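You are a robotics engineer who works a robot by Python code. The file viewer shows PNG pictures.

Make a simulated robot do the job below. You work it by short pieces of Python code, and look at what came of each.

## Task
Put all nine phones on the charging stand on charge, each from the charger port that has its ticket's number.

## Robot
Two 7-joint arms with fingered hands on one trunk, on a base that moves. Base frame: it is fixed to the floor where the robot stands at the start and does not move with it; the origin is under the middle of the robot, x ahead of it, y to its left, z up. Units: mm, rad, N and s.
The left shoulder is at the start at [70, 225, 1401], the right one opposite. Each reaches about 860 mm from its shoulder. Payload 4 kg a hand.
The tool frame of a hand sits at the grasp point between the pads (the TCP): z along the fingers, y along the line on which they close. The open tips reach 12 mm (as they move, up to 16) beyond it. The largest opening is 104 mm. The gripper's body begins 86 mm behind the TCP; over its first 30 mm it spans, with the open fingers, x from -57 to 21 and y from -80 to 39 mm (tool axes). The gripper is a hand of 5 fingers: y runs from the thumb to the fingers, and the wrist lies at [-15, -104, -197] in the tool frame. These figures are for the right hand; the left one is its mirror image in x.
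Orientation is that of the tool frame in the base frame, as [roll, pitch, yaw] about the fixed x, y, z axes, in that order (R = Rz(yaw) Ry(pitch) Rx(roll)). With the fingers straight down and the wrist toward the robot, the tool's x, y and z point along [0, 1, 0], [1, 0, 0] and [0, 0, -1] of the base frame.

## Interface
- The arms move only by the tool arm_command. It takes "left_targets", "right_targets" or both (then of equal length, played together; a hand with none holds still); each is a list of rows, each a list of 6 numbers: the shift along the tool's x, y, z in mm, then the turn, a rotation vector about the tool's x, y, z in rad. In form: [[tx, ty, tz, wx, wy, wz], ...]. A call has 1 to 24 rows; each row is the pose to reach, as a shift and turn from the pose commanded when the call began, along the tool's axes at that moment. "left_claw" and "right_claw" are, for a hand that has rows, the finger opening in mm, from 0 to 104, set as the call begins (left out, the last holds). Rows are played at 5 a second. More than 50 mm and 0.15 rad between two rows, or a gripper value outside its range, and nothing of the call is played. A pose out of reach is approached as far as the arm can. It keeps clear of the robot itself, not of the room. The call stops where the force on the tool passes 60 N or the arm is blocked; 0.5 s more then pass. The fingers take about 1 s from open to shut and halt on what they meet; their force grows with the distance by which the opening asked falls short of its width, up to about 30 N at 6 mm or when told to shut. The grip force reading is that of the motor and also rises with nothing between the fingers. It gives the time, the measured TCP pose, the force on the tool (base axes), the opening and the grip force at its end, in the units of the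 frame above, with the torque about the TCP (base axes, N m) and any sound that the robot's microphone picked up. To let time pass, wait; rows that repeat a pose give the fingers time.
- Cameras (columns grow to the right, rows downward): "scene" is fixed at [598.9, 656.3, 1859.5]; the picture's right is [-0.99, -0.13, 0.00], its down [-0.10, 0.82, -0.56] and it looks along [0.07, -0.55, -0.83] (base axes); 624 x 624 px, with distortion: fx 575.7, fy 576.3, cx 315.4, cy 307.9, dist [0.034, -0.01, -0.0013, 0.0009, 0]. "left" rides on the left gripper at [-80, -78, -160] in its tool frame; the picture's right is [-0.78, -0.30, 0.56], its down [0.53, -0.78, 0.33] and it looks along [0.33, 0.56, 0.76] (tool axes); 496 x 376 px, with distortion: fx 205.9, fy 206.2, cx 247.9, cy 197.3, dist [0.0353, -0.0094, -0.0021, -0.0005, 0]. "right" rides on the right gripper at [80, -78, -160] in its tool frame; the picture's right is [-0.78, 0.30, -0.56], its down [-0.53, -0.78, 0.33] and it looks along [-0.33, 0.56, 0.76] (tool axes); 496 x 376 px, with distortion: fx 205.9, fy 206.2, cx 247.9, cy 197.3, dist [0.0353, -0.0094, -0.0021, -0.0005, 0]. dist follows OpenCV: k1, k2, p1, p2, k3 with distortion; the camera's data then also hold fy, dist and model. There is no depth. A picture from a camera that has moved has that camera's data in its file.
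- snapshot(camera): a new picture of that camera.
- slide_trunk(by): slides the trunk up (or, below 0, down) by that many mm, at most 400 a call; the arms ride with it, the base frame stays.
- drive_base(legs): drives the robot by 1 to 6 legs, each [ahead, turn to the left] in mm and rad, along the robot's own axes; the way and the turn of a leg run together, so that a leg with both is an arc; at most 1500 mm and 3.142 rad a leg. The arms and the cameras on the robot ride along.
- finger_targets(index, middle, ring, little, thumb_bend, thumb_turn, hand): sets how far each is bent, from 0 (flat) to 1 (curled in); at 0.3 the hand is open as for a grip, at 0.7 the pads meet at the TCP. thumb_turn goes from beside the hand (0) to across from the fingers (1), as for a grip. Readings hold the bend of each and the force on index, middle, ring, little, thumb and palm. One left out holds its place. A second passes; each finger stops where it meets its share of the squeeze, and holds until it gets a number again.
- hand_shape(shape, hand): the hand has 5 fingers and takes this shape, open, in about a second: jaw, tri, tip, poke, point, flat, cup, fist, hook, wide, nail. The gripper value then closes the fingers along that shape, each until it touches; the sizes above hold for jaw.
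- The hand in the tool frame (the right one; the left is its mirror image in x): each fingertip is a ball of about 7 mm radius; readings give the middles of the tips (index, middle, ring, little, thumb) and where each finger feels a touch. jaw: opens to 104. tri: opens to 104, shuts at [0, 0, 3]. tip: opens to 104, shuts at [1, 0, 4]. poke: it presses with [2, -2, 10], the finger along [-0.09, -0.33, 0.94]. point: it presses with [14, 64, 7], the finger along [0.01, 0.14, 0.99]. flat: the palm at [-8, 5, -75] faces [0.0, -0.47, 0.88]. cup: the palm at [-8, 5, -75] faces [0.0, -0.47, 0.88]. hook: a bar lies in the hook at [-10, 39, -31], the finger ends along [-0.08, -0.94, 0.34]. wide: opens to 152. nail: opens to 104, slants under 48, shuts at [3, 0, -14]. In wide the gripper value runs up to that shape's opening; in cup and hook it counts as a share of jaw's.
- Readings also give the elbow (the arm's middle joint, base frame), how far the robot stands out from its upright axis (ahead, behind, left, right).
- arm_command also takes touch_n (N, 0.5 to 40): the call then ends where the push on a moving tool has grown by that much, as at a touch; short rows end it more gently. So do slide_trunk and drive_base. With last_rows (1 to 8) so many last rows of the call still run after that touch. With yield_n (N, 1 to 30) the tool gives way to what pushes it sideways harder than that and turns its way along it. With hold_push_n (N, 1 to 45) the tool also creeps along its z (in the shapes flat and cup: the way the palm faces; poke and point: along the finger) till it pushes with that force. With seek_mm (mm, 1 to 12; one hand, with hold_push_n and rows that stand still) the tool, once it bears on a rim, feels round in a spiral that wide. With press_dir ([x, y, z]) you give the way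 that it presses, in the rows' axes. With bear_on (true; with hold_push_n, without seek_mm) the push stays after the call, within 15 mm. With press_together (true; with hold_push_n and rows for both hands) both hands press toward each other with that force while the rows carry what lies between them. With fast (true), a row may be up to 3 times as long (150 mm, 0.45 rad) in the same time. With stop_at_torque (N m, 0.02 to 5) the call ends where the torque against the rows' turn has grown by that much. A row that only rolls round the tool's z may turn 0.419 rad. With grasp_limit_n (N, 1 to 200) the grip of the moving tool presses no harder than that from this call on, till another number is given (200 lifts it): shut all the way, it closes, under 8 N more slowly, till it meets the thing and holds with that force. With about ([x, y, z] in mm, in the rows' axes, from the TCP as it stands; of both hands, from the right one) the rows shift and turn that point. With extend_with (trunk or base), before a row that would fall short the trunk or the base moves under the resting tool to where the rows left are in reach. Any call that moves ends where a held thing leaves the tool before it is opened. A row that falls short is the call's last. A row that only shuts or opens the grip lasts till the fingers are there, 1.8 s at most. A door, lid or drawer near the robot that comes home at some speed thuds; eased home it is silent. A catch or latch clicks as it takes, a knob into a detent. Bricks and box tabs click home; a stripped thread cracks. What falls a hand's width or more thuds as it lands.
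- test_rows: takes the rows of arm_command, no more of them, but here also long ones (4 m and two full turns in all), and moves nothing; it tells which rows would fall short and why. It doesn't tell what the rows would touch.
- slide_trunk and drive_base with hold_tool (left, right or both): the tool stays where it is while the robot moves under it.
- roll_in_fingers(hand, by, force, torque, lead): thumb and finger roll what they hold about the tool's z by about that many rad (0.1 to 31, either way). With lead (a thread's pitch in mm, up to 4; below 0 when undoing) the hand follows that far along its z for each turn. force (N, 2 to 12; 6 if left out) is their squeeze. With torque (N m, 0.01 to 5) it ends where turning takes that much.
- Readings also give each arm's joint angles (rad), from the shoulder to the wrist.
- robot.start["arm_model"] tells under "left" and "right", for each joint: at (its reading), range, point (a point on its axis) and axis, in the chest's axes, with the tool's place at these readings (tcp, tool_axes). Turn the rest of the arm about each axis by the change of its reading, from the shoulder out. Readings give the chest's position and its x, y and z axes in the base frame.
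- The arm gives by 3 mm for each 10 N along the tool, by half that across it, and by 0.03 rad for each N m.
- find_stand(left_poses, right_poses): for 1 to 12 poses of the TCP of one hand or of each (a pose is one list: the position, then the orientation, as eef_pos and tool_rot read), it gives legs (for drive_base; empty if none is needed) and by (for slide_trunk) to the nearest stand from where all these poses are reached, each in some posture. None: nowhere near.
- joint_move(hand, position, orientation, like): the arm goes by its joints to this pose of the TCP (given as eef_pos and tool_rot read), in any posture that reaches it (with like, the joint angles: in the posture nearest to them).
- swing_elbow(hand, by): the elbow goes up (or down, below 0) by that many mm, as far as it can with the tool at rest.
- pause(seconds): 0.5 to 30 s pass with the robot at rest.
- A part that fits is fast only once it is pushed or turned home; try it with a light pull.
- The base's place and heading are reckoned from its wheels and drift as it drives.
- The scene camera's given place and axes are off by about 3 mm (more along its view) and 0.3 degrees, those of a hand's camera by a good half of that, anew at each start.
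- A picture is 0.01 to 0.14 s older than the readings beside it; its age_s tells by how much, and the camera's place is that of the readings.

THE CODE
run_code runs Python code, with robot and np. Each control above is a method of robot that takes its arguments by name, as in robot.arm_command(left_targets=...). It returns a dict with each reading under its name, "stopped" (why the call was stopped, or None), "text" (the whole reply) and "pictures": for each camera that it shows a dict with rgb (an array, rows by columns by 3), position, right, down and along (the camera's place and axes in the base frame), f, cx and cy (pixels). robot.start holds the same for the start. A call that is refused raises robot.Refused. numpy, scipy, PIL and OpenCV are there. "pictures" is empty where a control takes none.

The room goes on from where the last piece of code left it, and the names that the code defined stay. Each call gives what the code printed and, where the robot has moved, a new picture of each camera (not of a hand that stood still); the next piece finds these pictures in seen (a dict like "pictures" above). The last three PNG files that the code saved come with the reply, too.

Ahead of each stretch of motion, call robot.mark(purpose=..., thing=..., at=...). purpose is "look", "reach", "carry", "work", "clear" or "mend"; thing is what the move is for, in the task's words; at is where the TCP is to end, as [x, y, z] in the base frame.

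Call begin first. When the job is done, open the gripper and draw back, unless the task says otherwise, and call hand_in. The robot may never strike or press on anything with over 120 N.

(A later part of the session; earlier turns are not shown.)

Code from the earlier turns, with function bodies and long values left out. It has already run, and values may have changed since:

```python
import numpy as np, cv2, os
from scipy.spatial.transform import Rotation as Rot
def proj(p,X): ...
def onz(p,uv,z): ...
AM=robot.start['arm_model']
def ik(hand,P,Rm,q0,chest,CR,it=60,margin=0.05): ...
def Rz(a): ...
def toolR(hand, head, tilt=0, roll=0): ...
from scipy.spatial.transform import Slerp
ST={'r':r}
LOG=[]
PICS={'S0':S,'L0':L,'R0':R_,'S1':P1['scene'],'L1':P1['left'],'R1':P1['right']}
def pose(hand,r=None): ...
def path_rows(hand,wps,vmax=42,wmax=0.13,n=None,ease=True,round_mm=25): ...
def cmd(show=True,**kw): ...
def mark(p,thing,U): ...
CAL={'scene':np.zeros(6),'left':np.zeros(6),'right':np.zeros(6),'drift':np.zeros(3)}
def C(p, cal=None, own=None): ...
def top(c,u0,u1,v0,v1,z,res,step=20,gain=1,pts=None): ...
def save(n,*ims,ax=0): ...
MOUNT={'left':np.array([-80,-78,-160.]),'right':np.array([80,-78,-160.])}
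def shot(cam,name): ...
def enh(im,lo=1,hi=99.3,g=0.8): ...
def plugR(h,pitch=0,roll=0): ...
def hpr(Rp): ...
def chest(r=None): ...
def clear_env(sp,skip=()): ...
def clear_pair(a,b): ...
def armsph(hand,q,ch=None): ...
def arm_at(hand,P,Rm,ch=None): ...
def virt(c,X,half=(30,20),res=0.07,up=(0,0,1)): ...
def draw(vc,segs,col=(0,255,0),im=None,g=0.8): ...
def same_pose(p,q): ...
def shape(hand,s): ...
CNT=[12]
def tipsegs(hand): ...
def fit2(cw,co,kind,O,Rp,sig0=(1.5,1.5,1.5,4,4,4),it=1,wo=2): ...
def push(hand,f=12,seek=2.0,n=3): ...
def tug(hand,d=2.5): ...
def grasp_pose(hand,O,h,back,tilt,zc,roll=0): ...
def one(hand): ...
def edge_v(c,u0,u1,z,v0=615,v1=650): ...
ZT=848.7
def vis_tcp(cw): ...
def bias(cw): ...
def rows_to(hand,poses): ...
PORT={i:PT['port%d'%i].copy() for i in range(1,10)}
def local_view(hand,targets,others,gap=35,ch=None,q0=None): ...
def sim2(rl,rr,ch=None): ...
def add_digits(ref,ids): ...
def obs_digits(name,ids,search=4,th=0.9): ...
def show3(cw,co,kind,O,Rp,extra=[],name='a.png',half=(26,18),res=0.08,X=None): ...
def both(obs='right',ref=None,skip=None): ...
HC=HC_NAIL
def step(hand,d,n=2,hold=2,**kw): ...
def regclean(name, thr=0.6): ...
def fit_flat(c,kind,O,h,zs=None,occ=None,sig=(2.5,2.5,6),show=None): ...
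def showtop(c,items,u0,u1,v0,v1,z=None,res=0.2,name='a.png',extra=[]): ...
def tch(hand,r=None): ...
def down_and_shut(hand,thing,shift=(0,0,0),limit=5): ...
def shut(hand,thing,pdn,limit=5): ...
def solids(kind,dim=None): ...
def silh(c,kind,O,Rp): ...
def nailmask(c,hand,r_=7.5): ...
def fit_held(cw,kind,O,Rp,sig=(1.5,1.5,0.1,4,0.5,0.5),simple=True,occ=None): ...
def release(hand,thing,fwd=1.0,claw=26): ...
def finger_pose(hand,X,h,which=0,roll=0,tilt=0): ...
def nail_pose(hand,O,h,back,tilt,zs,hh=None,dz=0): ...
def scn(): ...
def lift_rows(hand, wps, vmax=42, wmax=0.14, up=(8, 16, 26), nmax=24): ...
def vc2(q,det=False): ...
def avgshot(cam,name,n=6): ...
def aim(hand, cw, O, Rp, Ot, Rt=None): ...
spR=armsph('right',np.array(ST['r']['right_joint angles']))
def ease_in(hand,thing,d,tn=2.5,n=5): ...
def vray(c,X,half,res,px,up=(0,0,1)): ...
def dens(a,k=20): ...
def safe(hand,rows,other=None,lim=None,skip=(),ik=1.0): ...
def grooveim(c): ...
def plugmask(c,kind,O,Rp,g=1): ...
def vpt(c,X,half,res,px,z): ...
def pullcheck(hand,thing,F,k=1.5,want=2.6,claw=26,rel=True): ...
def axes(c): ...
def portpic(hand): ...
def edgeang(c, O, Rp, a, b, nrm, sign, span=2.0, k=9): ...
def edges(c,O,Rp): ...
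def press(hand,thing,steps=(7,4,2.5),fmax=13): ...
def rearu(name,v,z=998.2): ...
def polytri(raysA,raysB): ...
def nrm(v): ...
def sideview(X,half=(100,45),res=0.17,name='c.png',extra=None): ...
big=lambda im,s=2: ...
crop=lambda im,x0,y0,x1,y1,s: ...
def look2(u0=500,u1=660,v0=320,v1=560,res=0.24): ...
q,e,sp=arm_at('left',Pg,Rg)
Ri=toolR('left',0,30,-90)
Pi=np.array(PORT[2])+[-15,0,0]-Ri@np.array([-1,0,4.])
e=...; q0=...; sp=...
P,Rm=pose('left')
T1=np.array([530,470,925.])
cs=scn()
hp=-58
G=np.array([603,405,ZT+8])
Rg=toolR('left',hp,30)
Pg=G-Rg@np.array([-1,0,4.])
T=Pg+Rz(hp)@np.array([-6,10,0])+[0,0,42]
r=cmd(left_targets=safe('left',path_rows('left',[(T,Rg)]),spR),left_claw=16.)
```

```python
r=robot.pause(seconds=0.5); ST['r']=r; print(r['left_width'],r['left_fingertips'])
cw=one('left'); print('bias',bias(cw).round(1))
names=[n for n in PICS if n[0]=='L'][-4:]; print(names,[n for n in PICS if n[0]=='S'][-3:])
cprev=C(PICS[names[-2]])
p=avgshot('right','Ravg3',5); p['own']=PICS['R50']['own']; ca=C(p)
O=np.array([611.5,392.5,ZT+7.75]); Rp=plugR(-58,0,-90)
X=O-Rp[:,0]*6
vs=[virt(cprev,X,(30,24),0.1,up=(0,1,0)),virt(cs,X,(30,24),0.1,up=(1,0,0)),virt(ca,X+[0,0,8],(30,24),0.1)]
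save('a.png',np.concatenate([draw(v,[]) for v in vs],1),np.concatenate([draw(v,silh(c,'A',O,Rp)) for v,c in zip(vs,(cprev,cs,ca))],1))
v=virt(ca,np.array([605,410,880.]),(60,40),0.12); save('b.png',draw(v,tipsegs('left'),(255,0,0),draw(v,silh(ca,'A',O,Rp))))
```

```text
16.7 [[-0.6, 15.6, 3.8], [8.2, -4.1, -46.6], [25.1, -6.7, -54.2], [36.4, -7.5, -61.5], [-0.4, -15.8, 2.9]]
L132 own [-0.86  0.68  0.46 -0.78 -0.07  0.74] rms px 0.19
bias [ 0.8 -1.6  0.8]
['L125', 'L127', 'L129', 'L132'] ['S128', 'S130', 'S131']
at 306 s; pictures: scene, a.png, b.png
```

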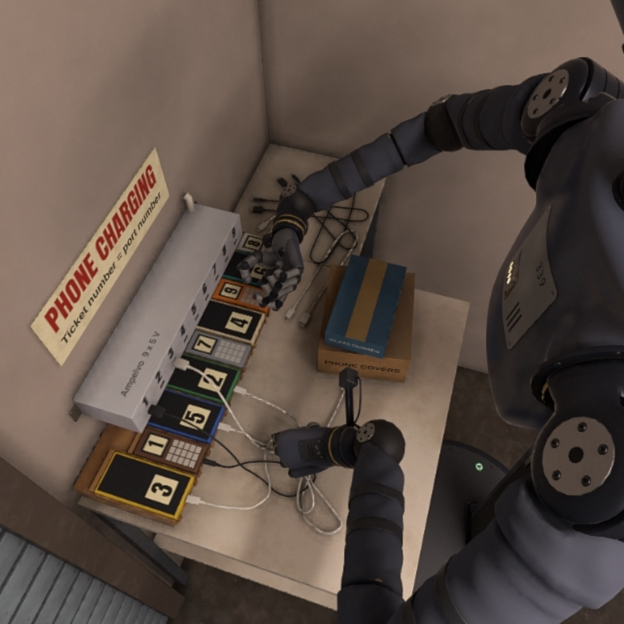

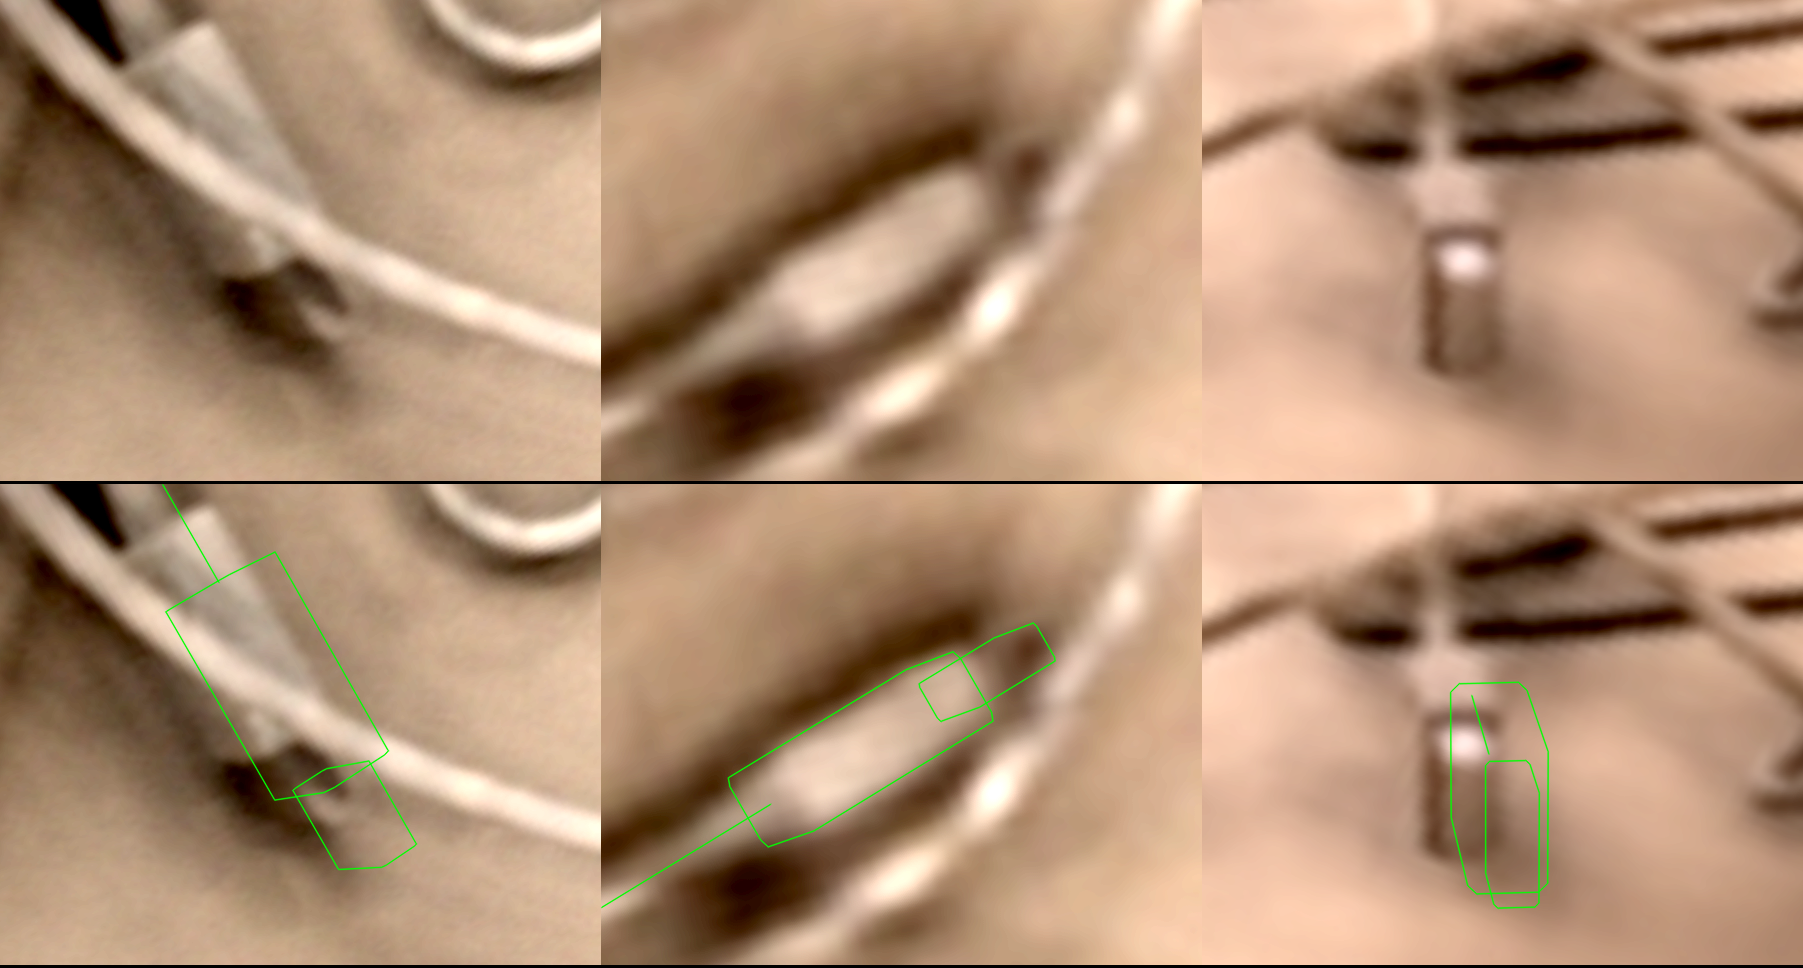

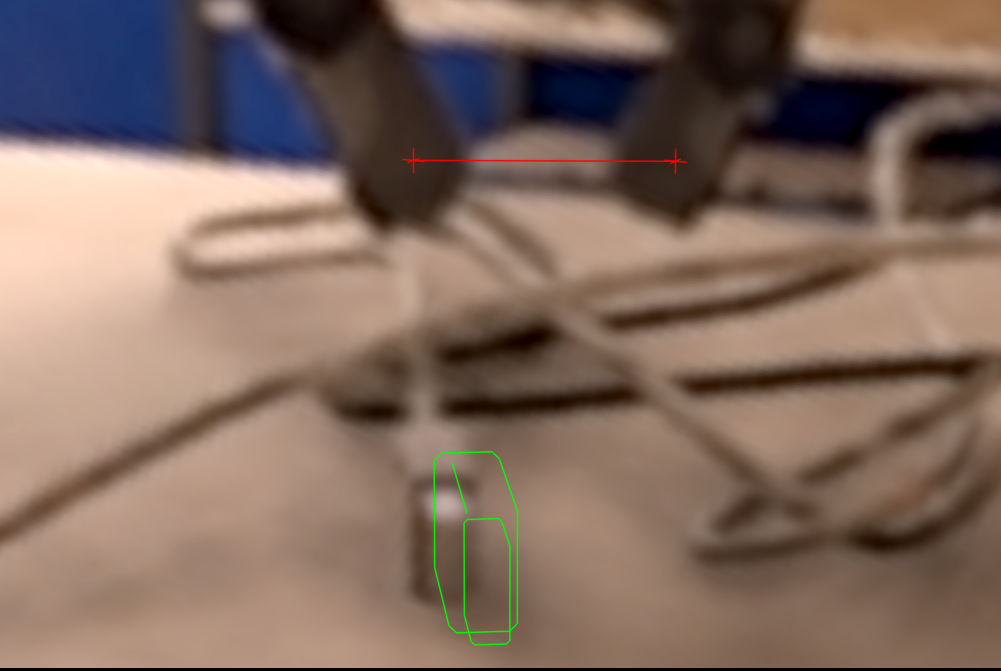

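```python
O=np.array([605.3,397.2,ZT+7.75]); Rp=plugR(-59.5,0,-90)
X=O-Rp[:,0]*6
vs=[virt(cprev,X,(30,24),0.1,up=(0,1,0)),virt(cw,X,(30,24),0.1,up=(0,1,0)),virt(ca,X+[0,0,8],(30,24),0.1)]
save('a.png',np.concatenate([draw(v,[]) for v in vs],1),np.concatenate([draw(v,silh(c,'A',O,Rp)) for v,c in zip(vs,(cprev,cw,ca))],1))
for pre in (False,True):
    p=dict(PICS['S131']); p['pre']=pre; c=C(p); print(pre,onz(c,proj(cs,np.array([611.5,392.5,ZT+7.75]))[0],ZT+7.75).round(1))
print(CAL['drift'])
```

```text
False [611.5 392.5 856.4]
True [604.6 397.1 856.4]
[-7.54  3.54 -7.35]
at 306 s; pictures: a.png
```

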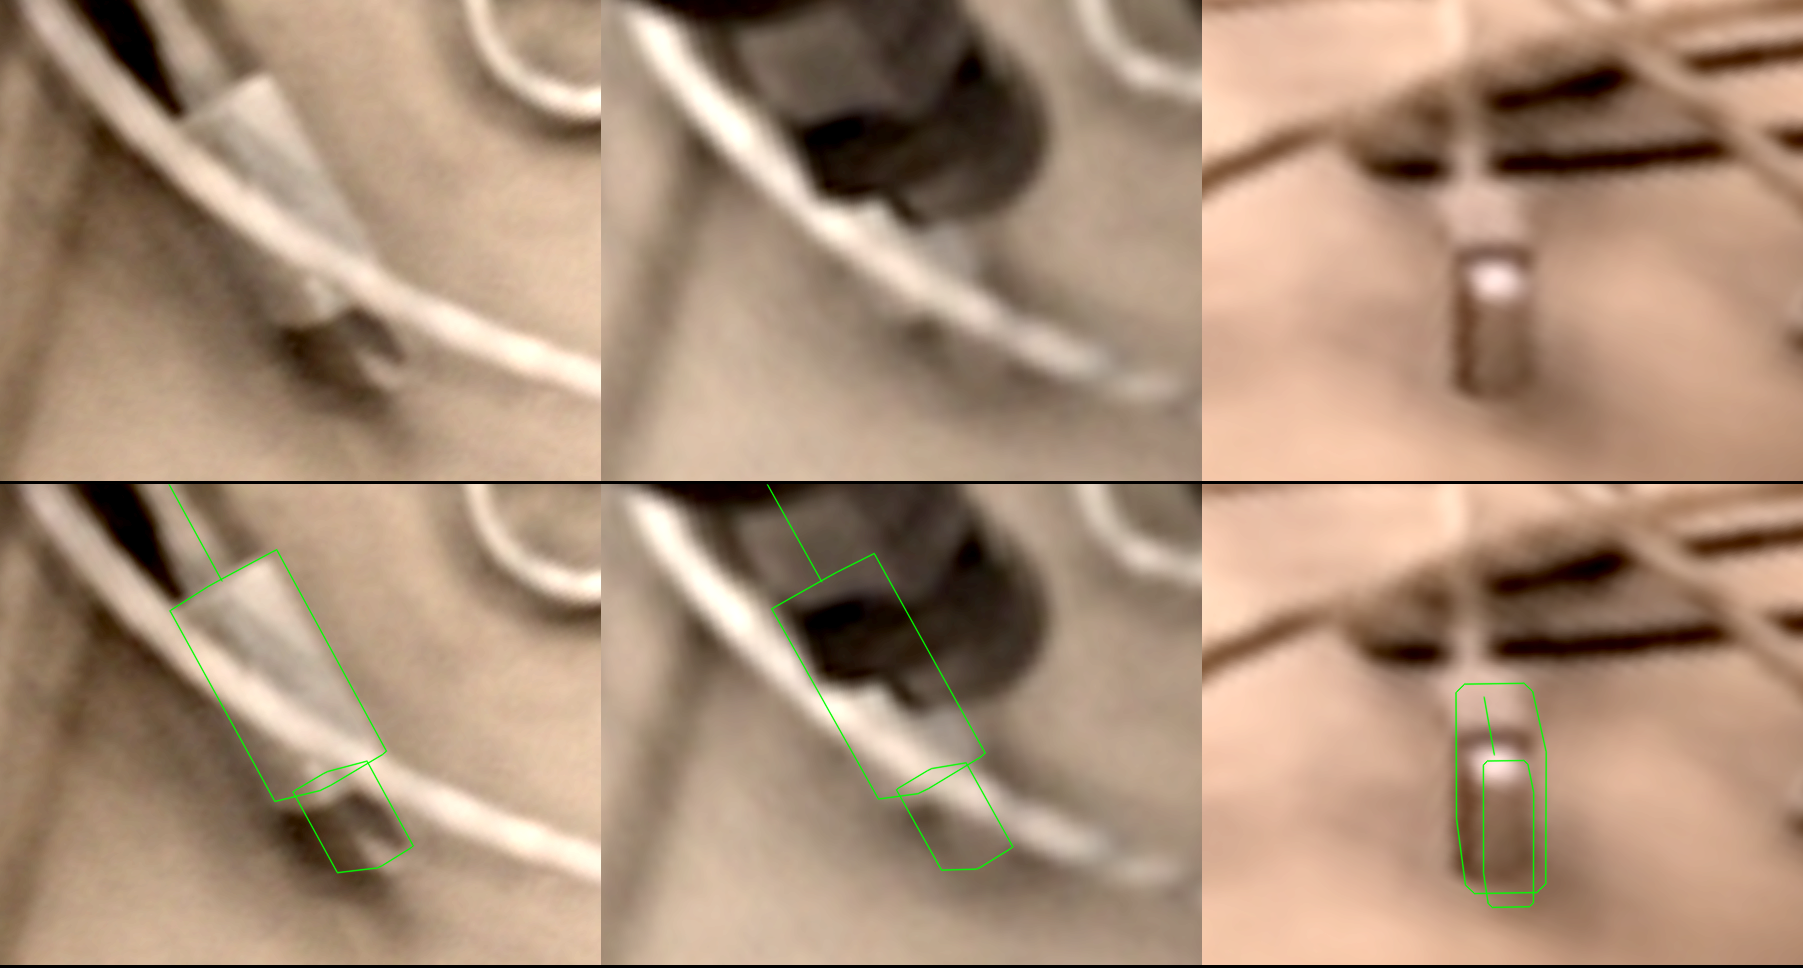

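```python
def scn():
    CNT[0]+=1; p=shot('scene','S'+str(CNT[0])); p['pre']=True; return C(p)
Xl=O-Rp[:,0]*6
rA=[vray(cprev,Xl,(30,24),0.1,p_,up=(0,1,0)) for p_ in [(50,10),(125,105),(250,205),(370,285),(480,345),(595,385)]]
rB=[vray(ca,np.array([605,410,880.]),(60,40),0.12,p_) for p_ in dens([(330,375),(430,330),(540,297),(650,275),(760,258),(880,247),(1000,243)])]
O=np.array([604.6,396.4,ZT+7.75]); Rp=plugR(-59,0,-90)
for d,X in polytri(rA,rB): print(round(d,1),X.round(1),(Rz(-59).T@(X-O)).round(1))
P,Rm=pose('left'); print((Rz(-59).T@(P+Rm@np.array(ST['r']['left_fingertips'][4])-O)).round(1))
```

```text
1.1 [574.5 421.1 868.7] [-36.7 -13.1  12.2]
0.0 [580.4 411.9 871.6] [-25.8 -12.8  15.1]
0.0 [590.5 402.7 876.8] [-12.7  -8.9  20.4]
0.0 [599.9 395.5 881.6] [-1.6 -4.5 25.2]
0.3 [608.3 390.1 885.7] [ 7.3 -0.1 29.2]
0.0 [617.5 386.7 889.4] [15.   6.1 32.9]
[-14.   -2.8  44.4]
at 306 s; pictures: none, as the robot has not moved
```

```python
b=bias(cw); hp=-59; Rg=toolR('left',hp,30); Mt=np.array([-0.5,0,3.4])
def MP(m): return O+b+Rz(hp)@np.array(m,float)-Rg@Mt
wps=[(MP((-13,16.5,30)),Rg),(MP((-12.5,15,16)),Rg),(MP((-12.5,0,14)),Rg),(MP((-12.5,0,2)),Rg)]
mark('reach','USB-A end of the cable of phone 2',wps[-1][0])
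rows=path_rows('left',wps,vmax=9)
r=cmd(left_targets=safe('left',rows,spR),touch_n=2.5)
cw=one('left'); p=avgshot('right','Ravg3',3); p['own']=PICS['R50']['own']; ca=C(p)
show3(cw,ca,'A',O,Rp,tipsegs('left'),half=(40,28),res=0.12)
```

```text
left 8 rows; q [ 0.53  0.56 -1.72  1.8  -0.39 -1.18  2.45] {'table': (17.3, 7), 'ikerr': (-0.2, 1)}
t 307.6 stopped stopped in row 5 (left hand): the force on the tool changed by as much as was asked; the commanded pose now lies on the row's line, as far along as the tool got
  left P [610.4 415.3 879. ] h/t/r [-58.9  30.1   0.1] F [-0.2 -0.   1. ] w 17.4 g 0.0 tips [-0.6, 15.6, 3.8] [-0.4, -15.8, 2.9] ff [0.1, 0.0, 0.1, 0.0, 0.8, 0.1] elb [ 400.  738. 1157.] q [ 0.57  0.59 -1.71  1.85 -0.35 -1.18  2.43]
  >> left joints allow a turn about the tool's z of: [2.618, -2.269] | stopped in row 5 (left hand): the force on the tool changed by as much as was asked; the commanded pose now lies on the row's line, as far along as the tool got
L133 own [-0.44  0.67 -0.02 -0.28 -0.46  0.46] rms px 0.50
at 308 s; pictures: scene, left, a.png
```

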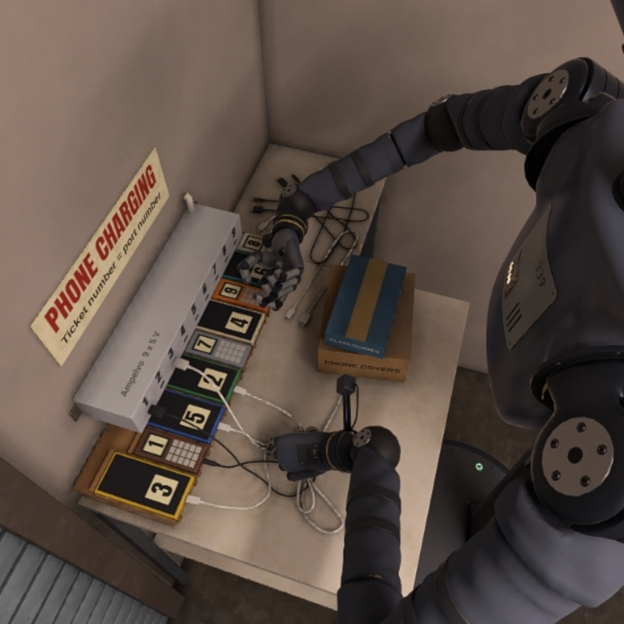

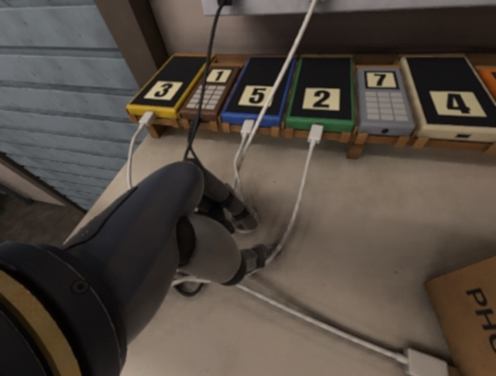

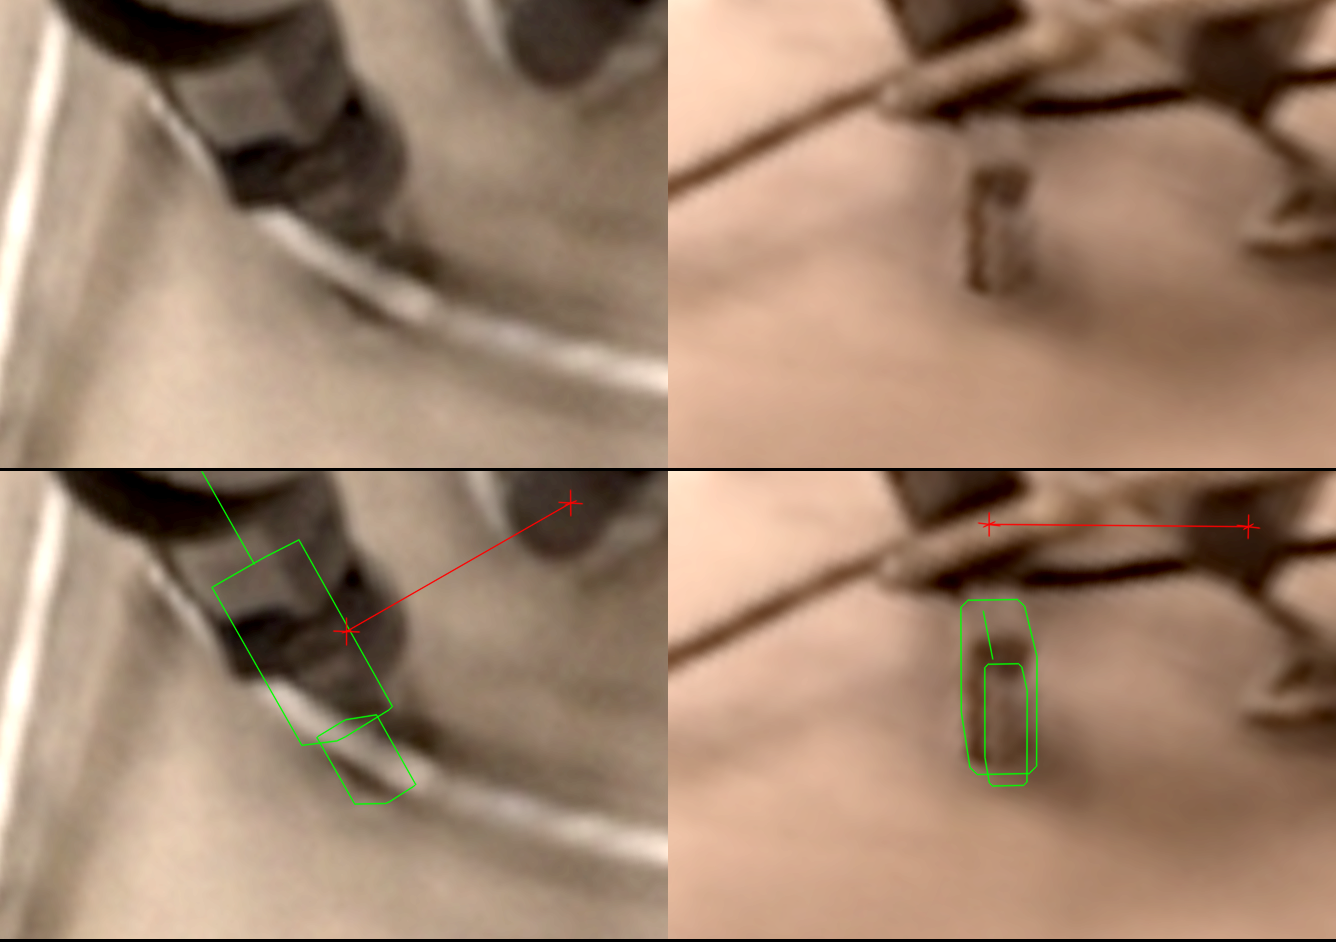

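```python
r=ST['r']; print(tch('left'),r['left_wrist_torque'])
P,Rm=pose('left'); print([(Rz(-59).T@(P-b+Rm@np.array(r['left_fingertips'][i])-O)).round(1) for i in (0,4)])
t=tch('left')
if t: print({k:(Rz(-59).T@(P-b+Rm@np.array(v)-O)).round(1) for k,v in t.items()})
v=virt(ca,np.array([598,408,878.]),(50,32),0.09); save('b.png',draw(v,tipsegs('left'),(255,0,0)))
```

```text
{4: [6.3, -17.5, 10.8]} [-0.02, 0.0, 0.0]
[array([-12.6,  30.5,  18.8]), array([-13.2,  -0.9,  19.4])]
{4: array([-15. ,  -2.6,   9.2])}
at 308 s; pictures: b.png
```

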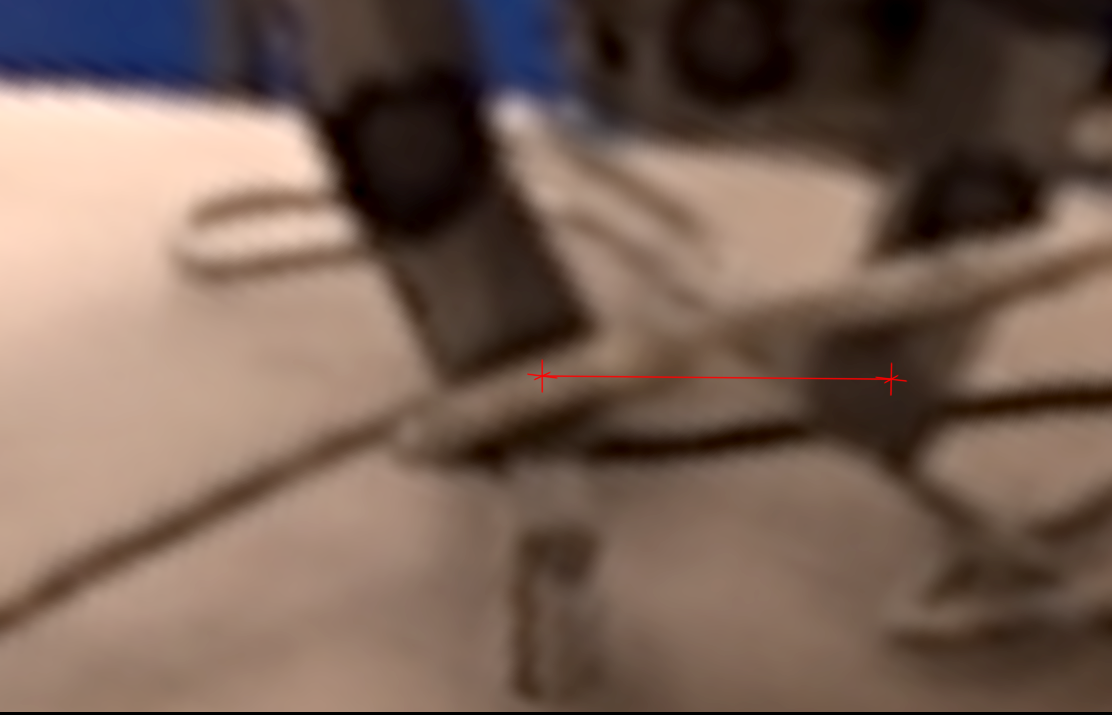

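```python
wps=[(MP((-12.8,13,21)),Rg),(MP((-12.5,4,20.5)),Rg),(MP((-12.5,0,15)),Rg),(MP((-12.5,0,3.5)),Rg)]
rows=rows_to('left',wps[:3]+[(MP((-12.5,0,8)),Rg)]+wps[3:])
r=cmd(left_targets=safe('left',rows,spR),touch_n=3)
print(tch('left'))
cw=one('left'); p=avgshot('right','Ravg3',3); p['own']=PICS['R50']['own']; ca=C(p)
show3(cw,ca,'A',O,Rp,tipsegs('left'),half=(40,28),res=0.12)
```

```text
left 5 rows; q [ 0.53  0.56 -1.72  1.81 -0.39 -1.18  2.46] {'table': (18.9, 4), 'ikerr': (-0.2, 1)}
t 309.4 stopped None
  left P [597.  408.3 862.9] h/t/r [-58.9  30.1   0.1] F [1.  0.6 0.9] w 17.0 g 0.0 tips [-0.6, 15.6, 3.8] [-0.4, -15.8, 2.9] ff [0.0, 0.0, 0.1, 0.0, 0.1, 0.1] elb [ 388.  730. 1148.] q [ 0.52  0.56 -1.71  1.81 -0.4  -1.18  2.45]
  >> left joints allow a turn about the tool's z of: [2.793, -2.269]
None
L134 own [-0.31 -0.16 -0.16  0.72  1.34  0.42] rms px 0.52
at 309 s; pictures: scene, left, a.png
```

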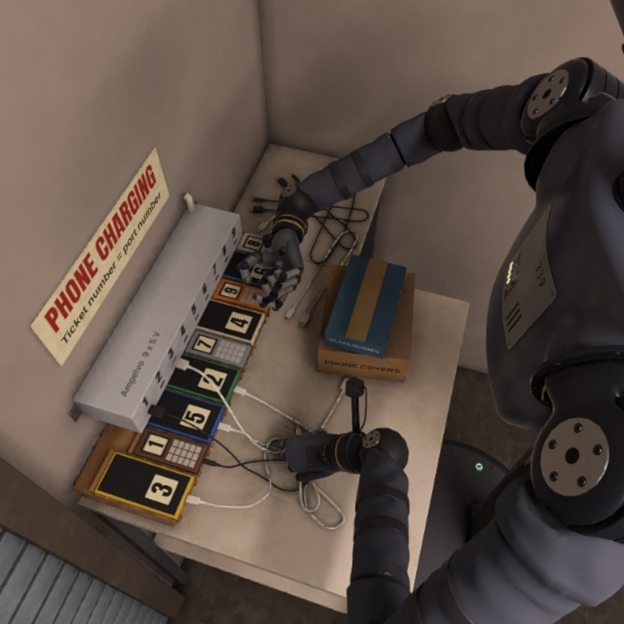

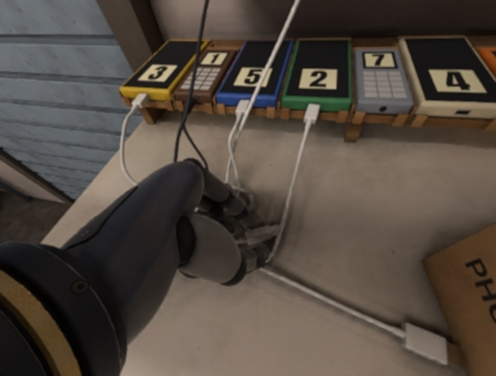

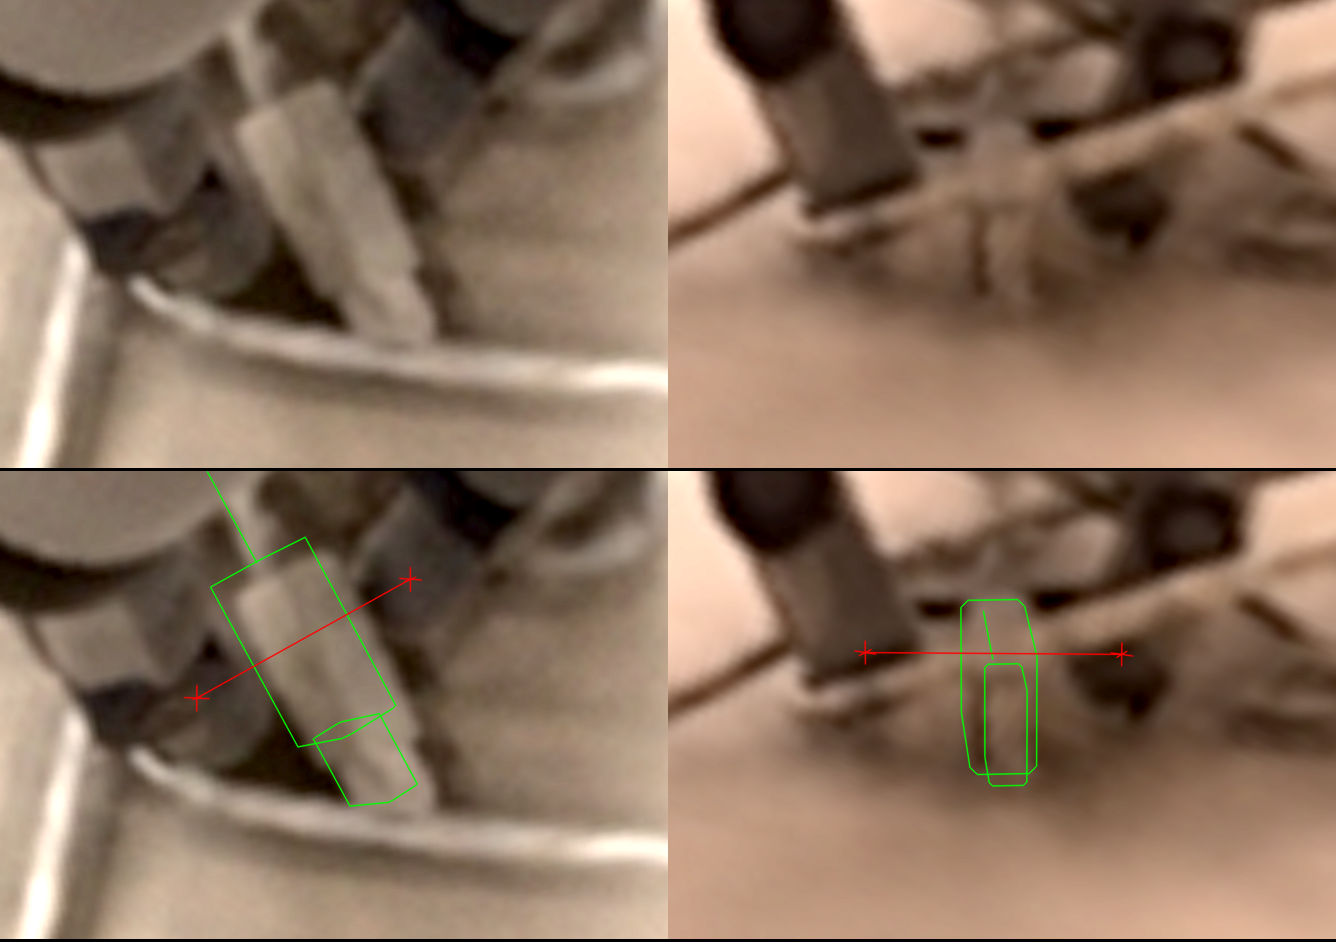

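```python
P,Rm=pose('left'); T=P+Rz(hp)@np.array([2.3,1.0,-0.7])
mark('work','grip the USB-A end of the cable of phone 2',T)
row=path_rows('left',[(T,Rm)],n=1)
r=cmd(left_targets=row*6,left_claw=0.,grasp_limit_n=6)
print(tch('left'))
cw=one('left'); p=avgshot('right','Ravg3',3); p['own']=PICS['R50']['own']; ca=C(p)
O=O+Rz(hp)@np.array([3.5,1.2,0])
show3(cw,ca,'A',O,Rp,tipsegs('left'),half=(40,28),res=0.12)
```

```text
t 311.0 stopped None
  left P [598.5 406.6 862.8] h/t/r [-58.9  30.1   0. ] F [-0.9  0.4  2.5] w 0.3 g 5.9 tips [-1.2, 6.6, 5.0] [-0.9, -10.5, 2.8] ff [6.3, 0.1, 0.1, 0.0, 8.4, 0.0] elb [ 393.  727. 1147.] q [ 0.52  0.56 -1.7   1.8  -0.39 -1.18  2.45]
  >> left joints allow a turn about the tool's z of: [2.793, -2.269]
{0: [-0.8, 2.8, 5.6], 4: [1.5, -6.5, 5.9]}
L135 own [ 0.06  0.43 -0.34  0.02  1.62  0.92] rms px 0.37
at 311 s; pictures: scene, left, a.png
```

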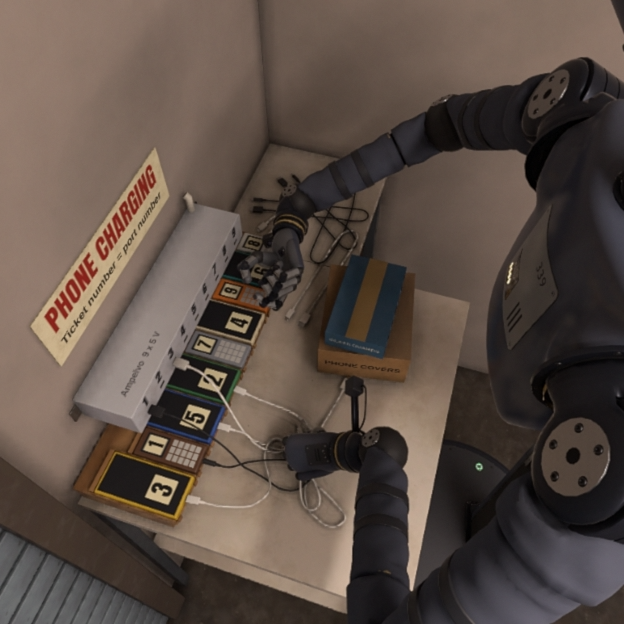

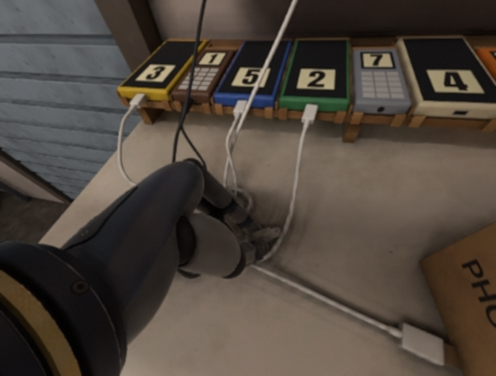

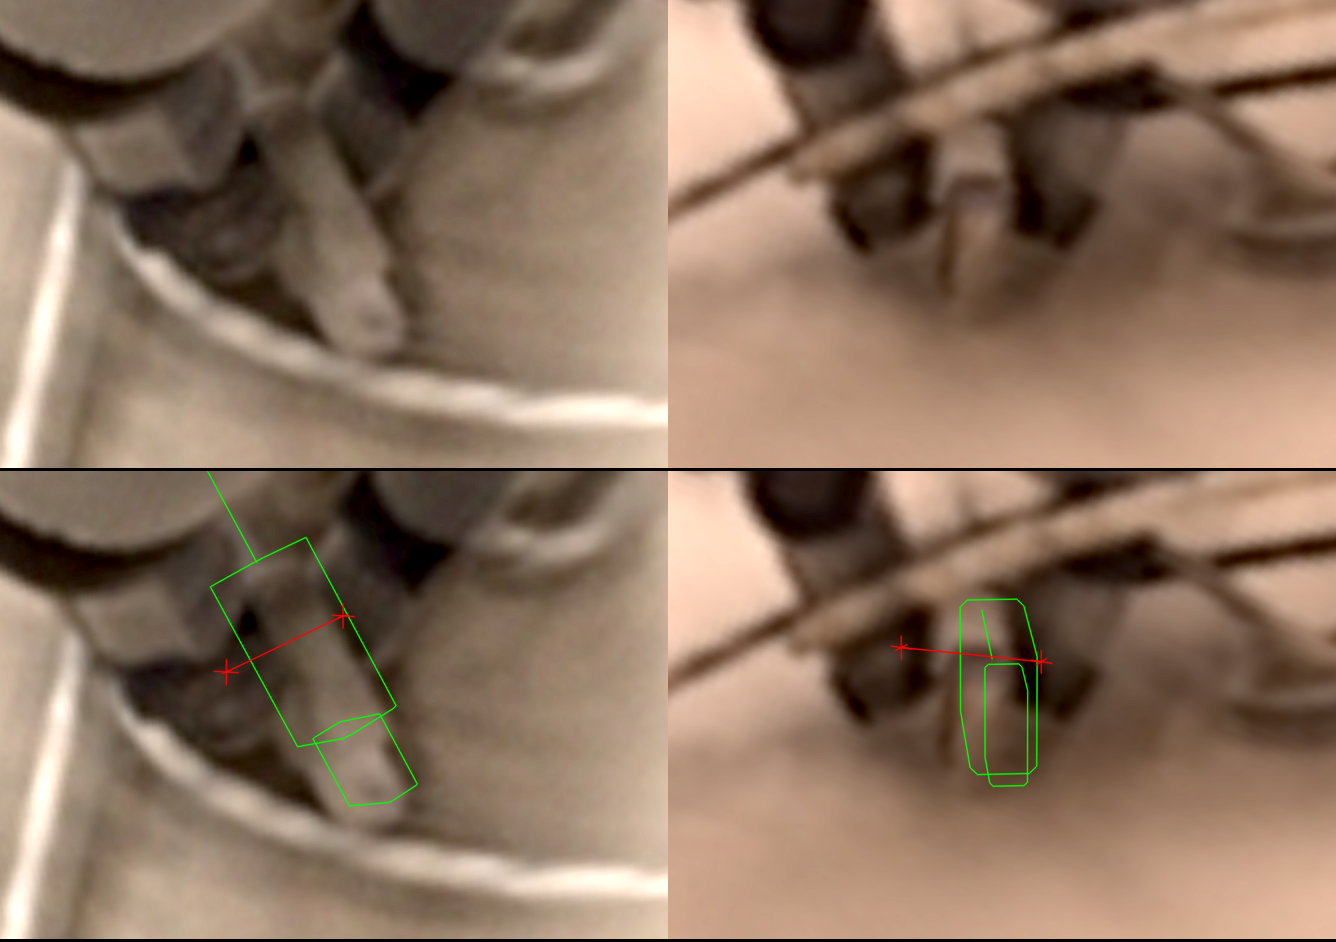

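```python
P,Rm=pose('left'); Rh=Rz(hp)
Ri=toolR('left',0,30,-90); sl_=Slerp([0,1],Rot.from_matrix([Rm,Ri]))
wps=[(P+Rh@[-4,2,6],Rm),(P+Rh@[-12,7,14],Rm),(P+Rh@[-14,12,30],Rm),(P+Rh@[-8,20,55],sl_(0.08).as_matrix()),(np.array([670,435,985.]),sl_(0.7).as_matrix())]
mark('carry','USB-A end of the cable of phone 2',np.array(PORT[2])+[-30,4,0])
rows=rows_to('left',wps[:4]); P4,R4=wps[3]
n=8
for s in np.cumsum([0.8,1,1,1,1,1,0.9,0.5])/7.2: rows+=rows_to('left',[(P4+(wps[4][0]-P4)*s,sl_(0.08+0.62*s).as_matrix())])
r=cmd(left_targets=safe('left',rows,spR),grasp_limit_n=18); print(tch('left'))
cw=one('left'); cs=scn()
```

```text
left 12 rows; q [ 0.67  0.86 -1.38  1.91  0.73 -0.6   2.71] {'table': (24.1, 0), 'ikerr': (-0.2, 1)}
Traceback (most recent call last):
  File "code210", line 9, in <module>
    r=cmd(left_targets=safe('left',rows,spR),grasp_limit_n=18); print(tch('left'))
  File "code12", line 40, in cmd
    r=robot.arm_command(**kw); ST['r']=r; LOG.append({k:v for k,v in r.items() if k!='pictures'})
Refused: row 6 steps farther than a row can; nothing moved
at 311 s; pictures: scene
```

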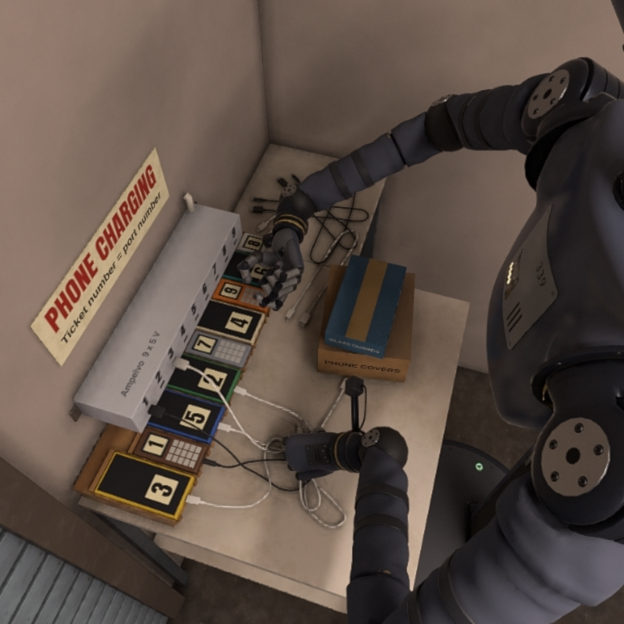

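```python
rows=rows_to('left',wps[:3]+[(P4,sl_(0.06).as_matrix())])
w_=np.array([0.9]+[1]*8+[0.8,0.45])
for s in np.cumsum(w_)/w_.sum(): rows+=rows_to('left',[(P4+(np.array([690,438,995.])-P4)*s,sl_(0.06+0.76*s).as_matrix())])
r=cmd(left_targets=safe('left',rows,spR),grasp_limit_n=18); print(tch('left'))
cw=one('left'); cs=scn()
```

```text
left 15 rows; q [ 0.7   0.86 -1.38  1.84  0.99 -0.49  2.67] {'table': (24.1, 0), 'ikerr': (-0.2, 1)}
t 314.6 stopped None
  left P [690.9 436.6 993.5] h/t/r [-33.4  54.9 -73.2] F [ 0.2 -0.8 -0.1] w 0.1 g 8.0 tips [-1.3, 6.9, 5.4] [1.5, -10.2, 2.1] ff [8.8, 0.0, 0.2, 0.0, 8.8, 0.1] elb [ 395.  809. 1225.] q [ 0.7   0.85 -1.37  1.84  1.   -0.5   2.65]
  >> left joints allow a turn about the tool's z of: [6.283, -2.269]
{0: [-0.5, 2.5, 3.9], 4: [0.4, -4.6, 4.1]}
L136 own [-0.37 -0.71 -1.25 -0.31 -0.04  0.72] rms px 0.21
at 315 s; pictures: scene, left
```

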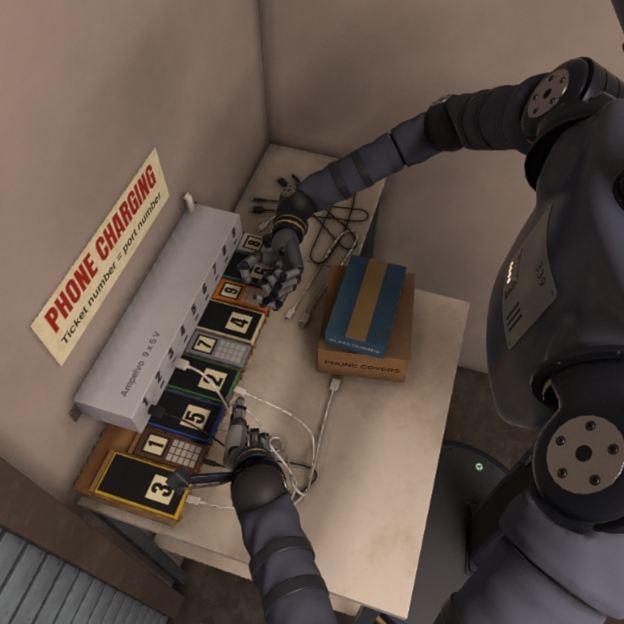

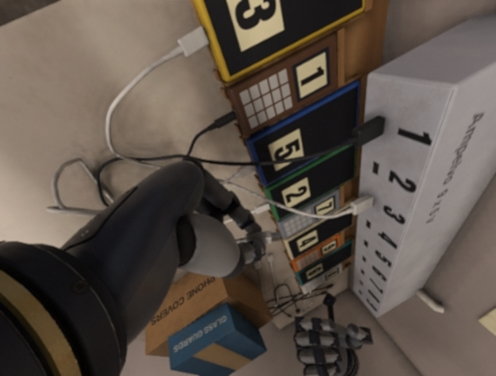

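```python
pw=avgshot('left','Lx2',4); pw['own']=PICS[cw['name']]['own']; cwa=C(pw)
p=avgshot('right','Ravg3',4); p['own']=PICS['R50']['own']; ca=C(p)
P,Rm=pose('left'); b=bias(cw); print(b)
# plug pose in the hand, as gripped
Pq,Rq=pose('left',LOG[-2]); Og=O+Rz(hp)@np.array([1,-2.3,0]); oT=Rq.T@(Og+np.array([0.5,-0.7,0.3])-Pq); rT=Rq.T@plugR(-60,0,-90); print(oT.round(1))
O1=P-b+Rm@oT; R1=Rm@rT; print(O1.round(1),hpr(R1).round(1))
def show3s(cw,co,cs,kind,O,Rp,half=(26,18),res=0.09,extra=[],name='a.png'):
    X=O-Rp[:,0]*3; cams=[c for c in (cw,co,cs) if c is not None]
    vs=[virt(c,X,half,res,up=(0,0,1) if abs((X-c['position'])[2])/np.linalg.norm(X-c['position'])<0.7 else (1,0,0)) for c in cams]
    save(name,np.concatenate([draw(v,[]) for v in vs],1),np.concatenate([draw(v,extra,(255,0,0),draw(v,silh(c,kind,O,Rp))) for v,c in zip(vs,cams)],1))
ps=avgshot('scene','Sx1',5); csa=C(ps)
show3s(cwa,ca,csa,'A',O1,R1,extra=tipsegs('left'))
```

```text
[-0.26 -2.25  0.15]
[-11.9  -1.1  13.9]
[707.1 429.9 994.9] [  -9.8    8.  -164.6]
at 315 s; pictures: a.png
```

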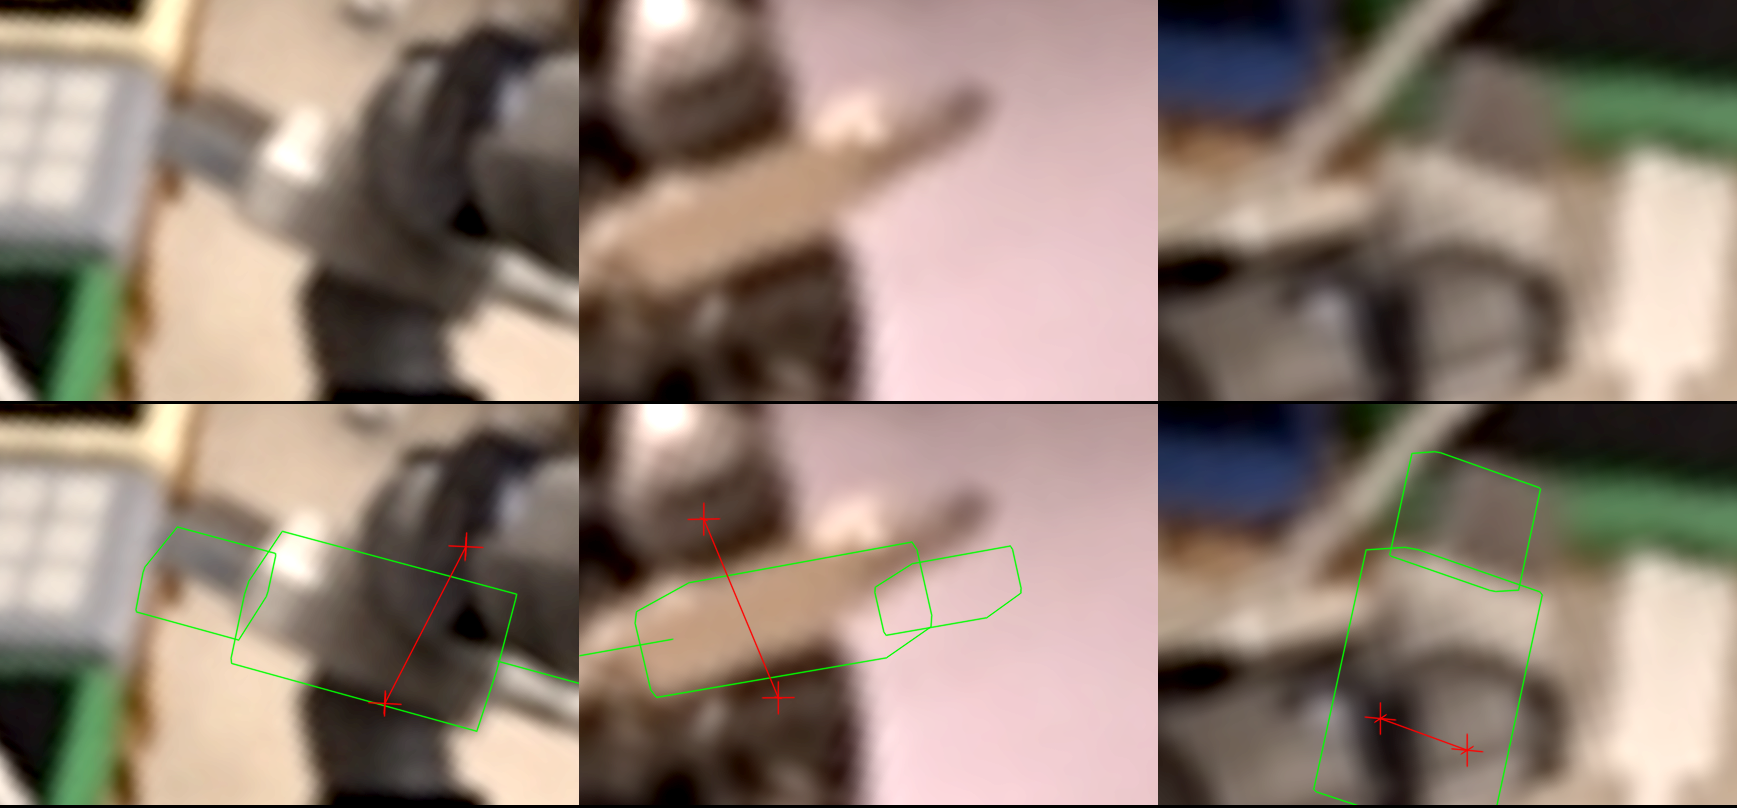

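```python
O1=np.array([704.6,428.6,997.4]); R1=plugR(-8,21,-168)
show3s(cwa,ca,csa,'A',O1,R1)
```

```text
at 315 s; pictures: a.png
```

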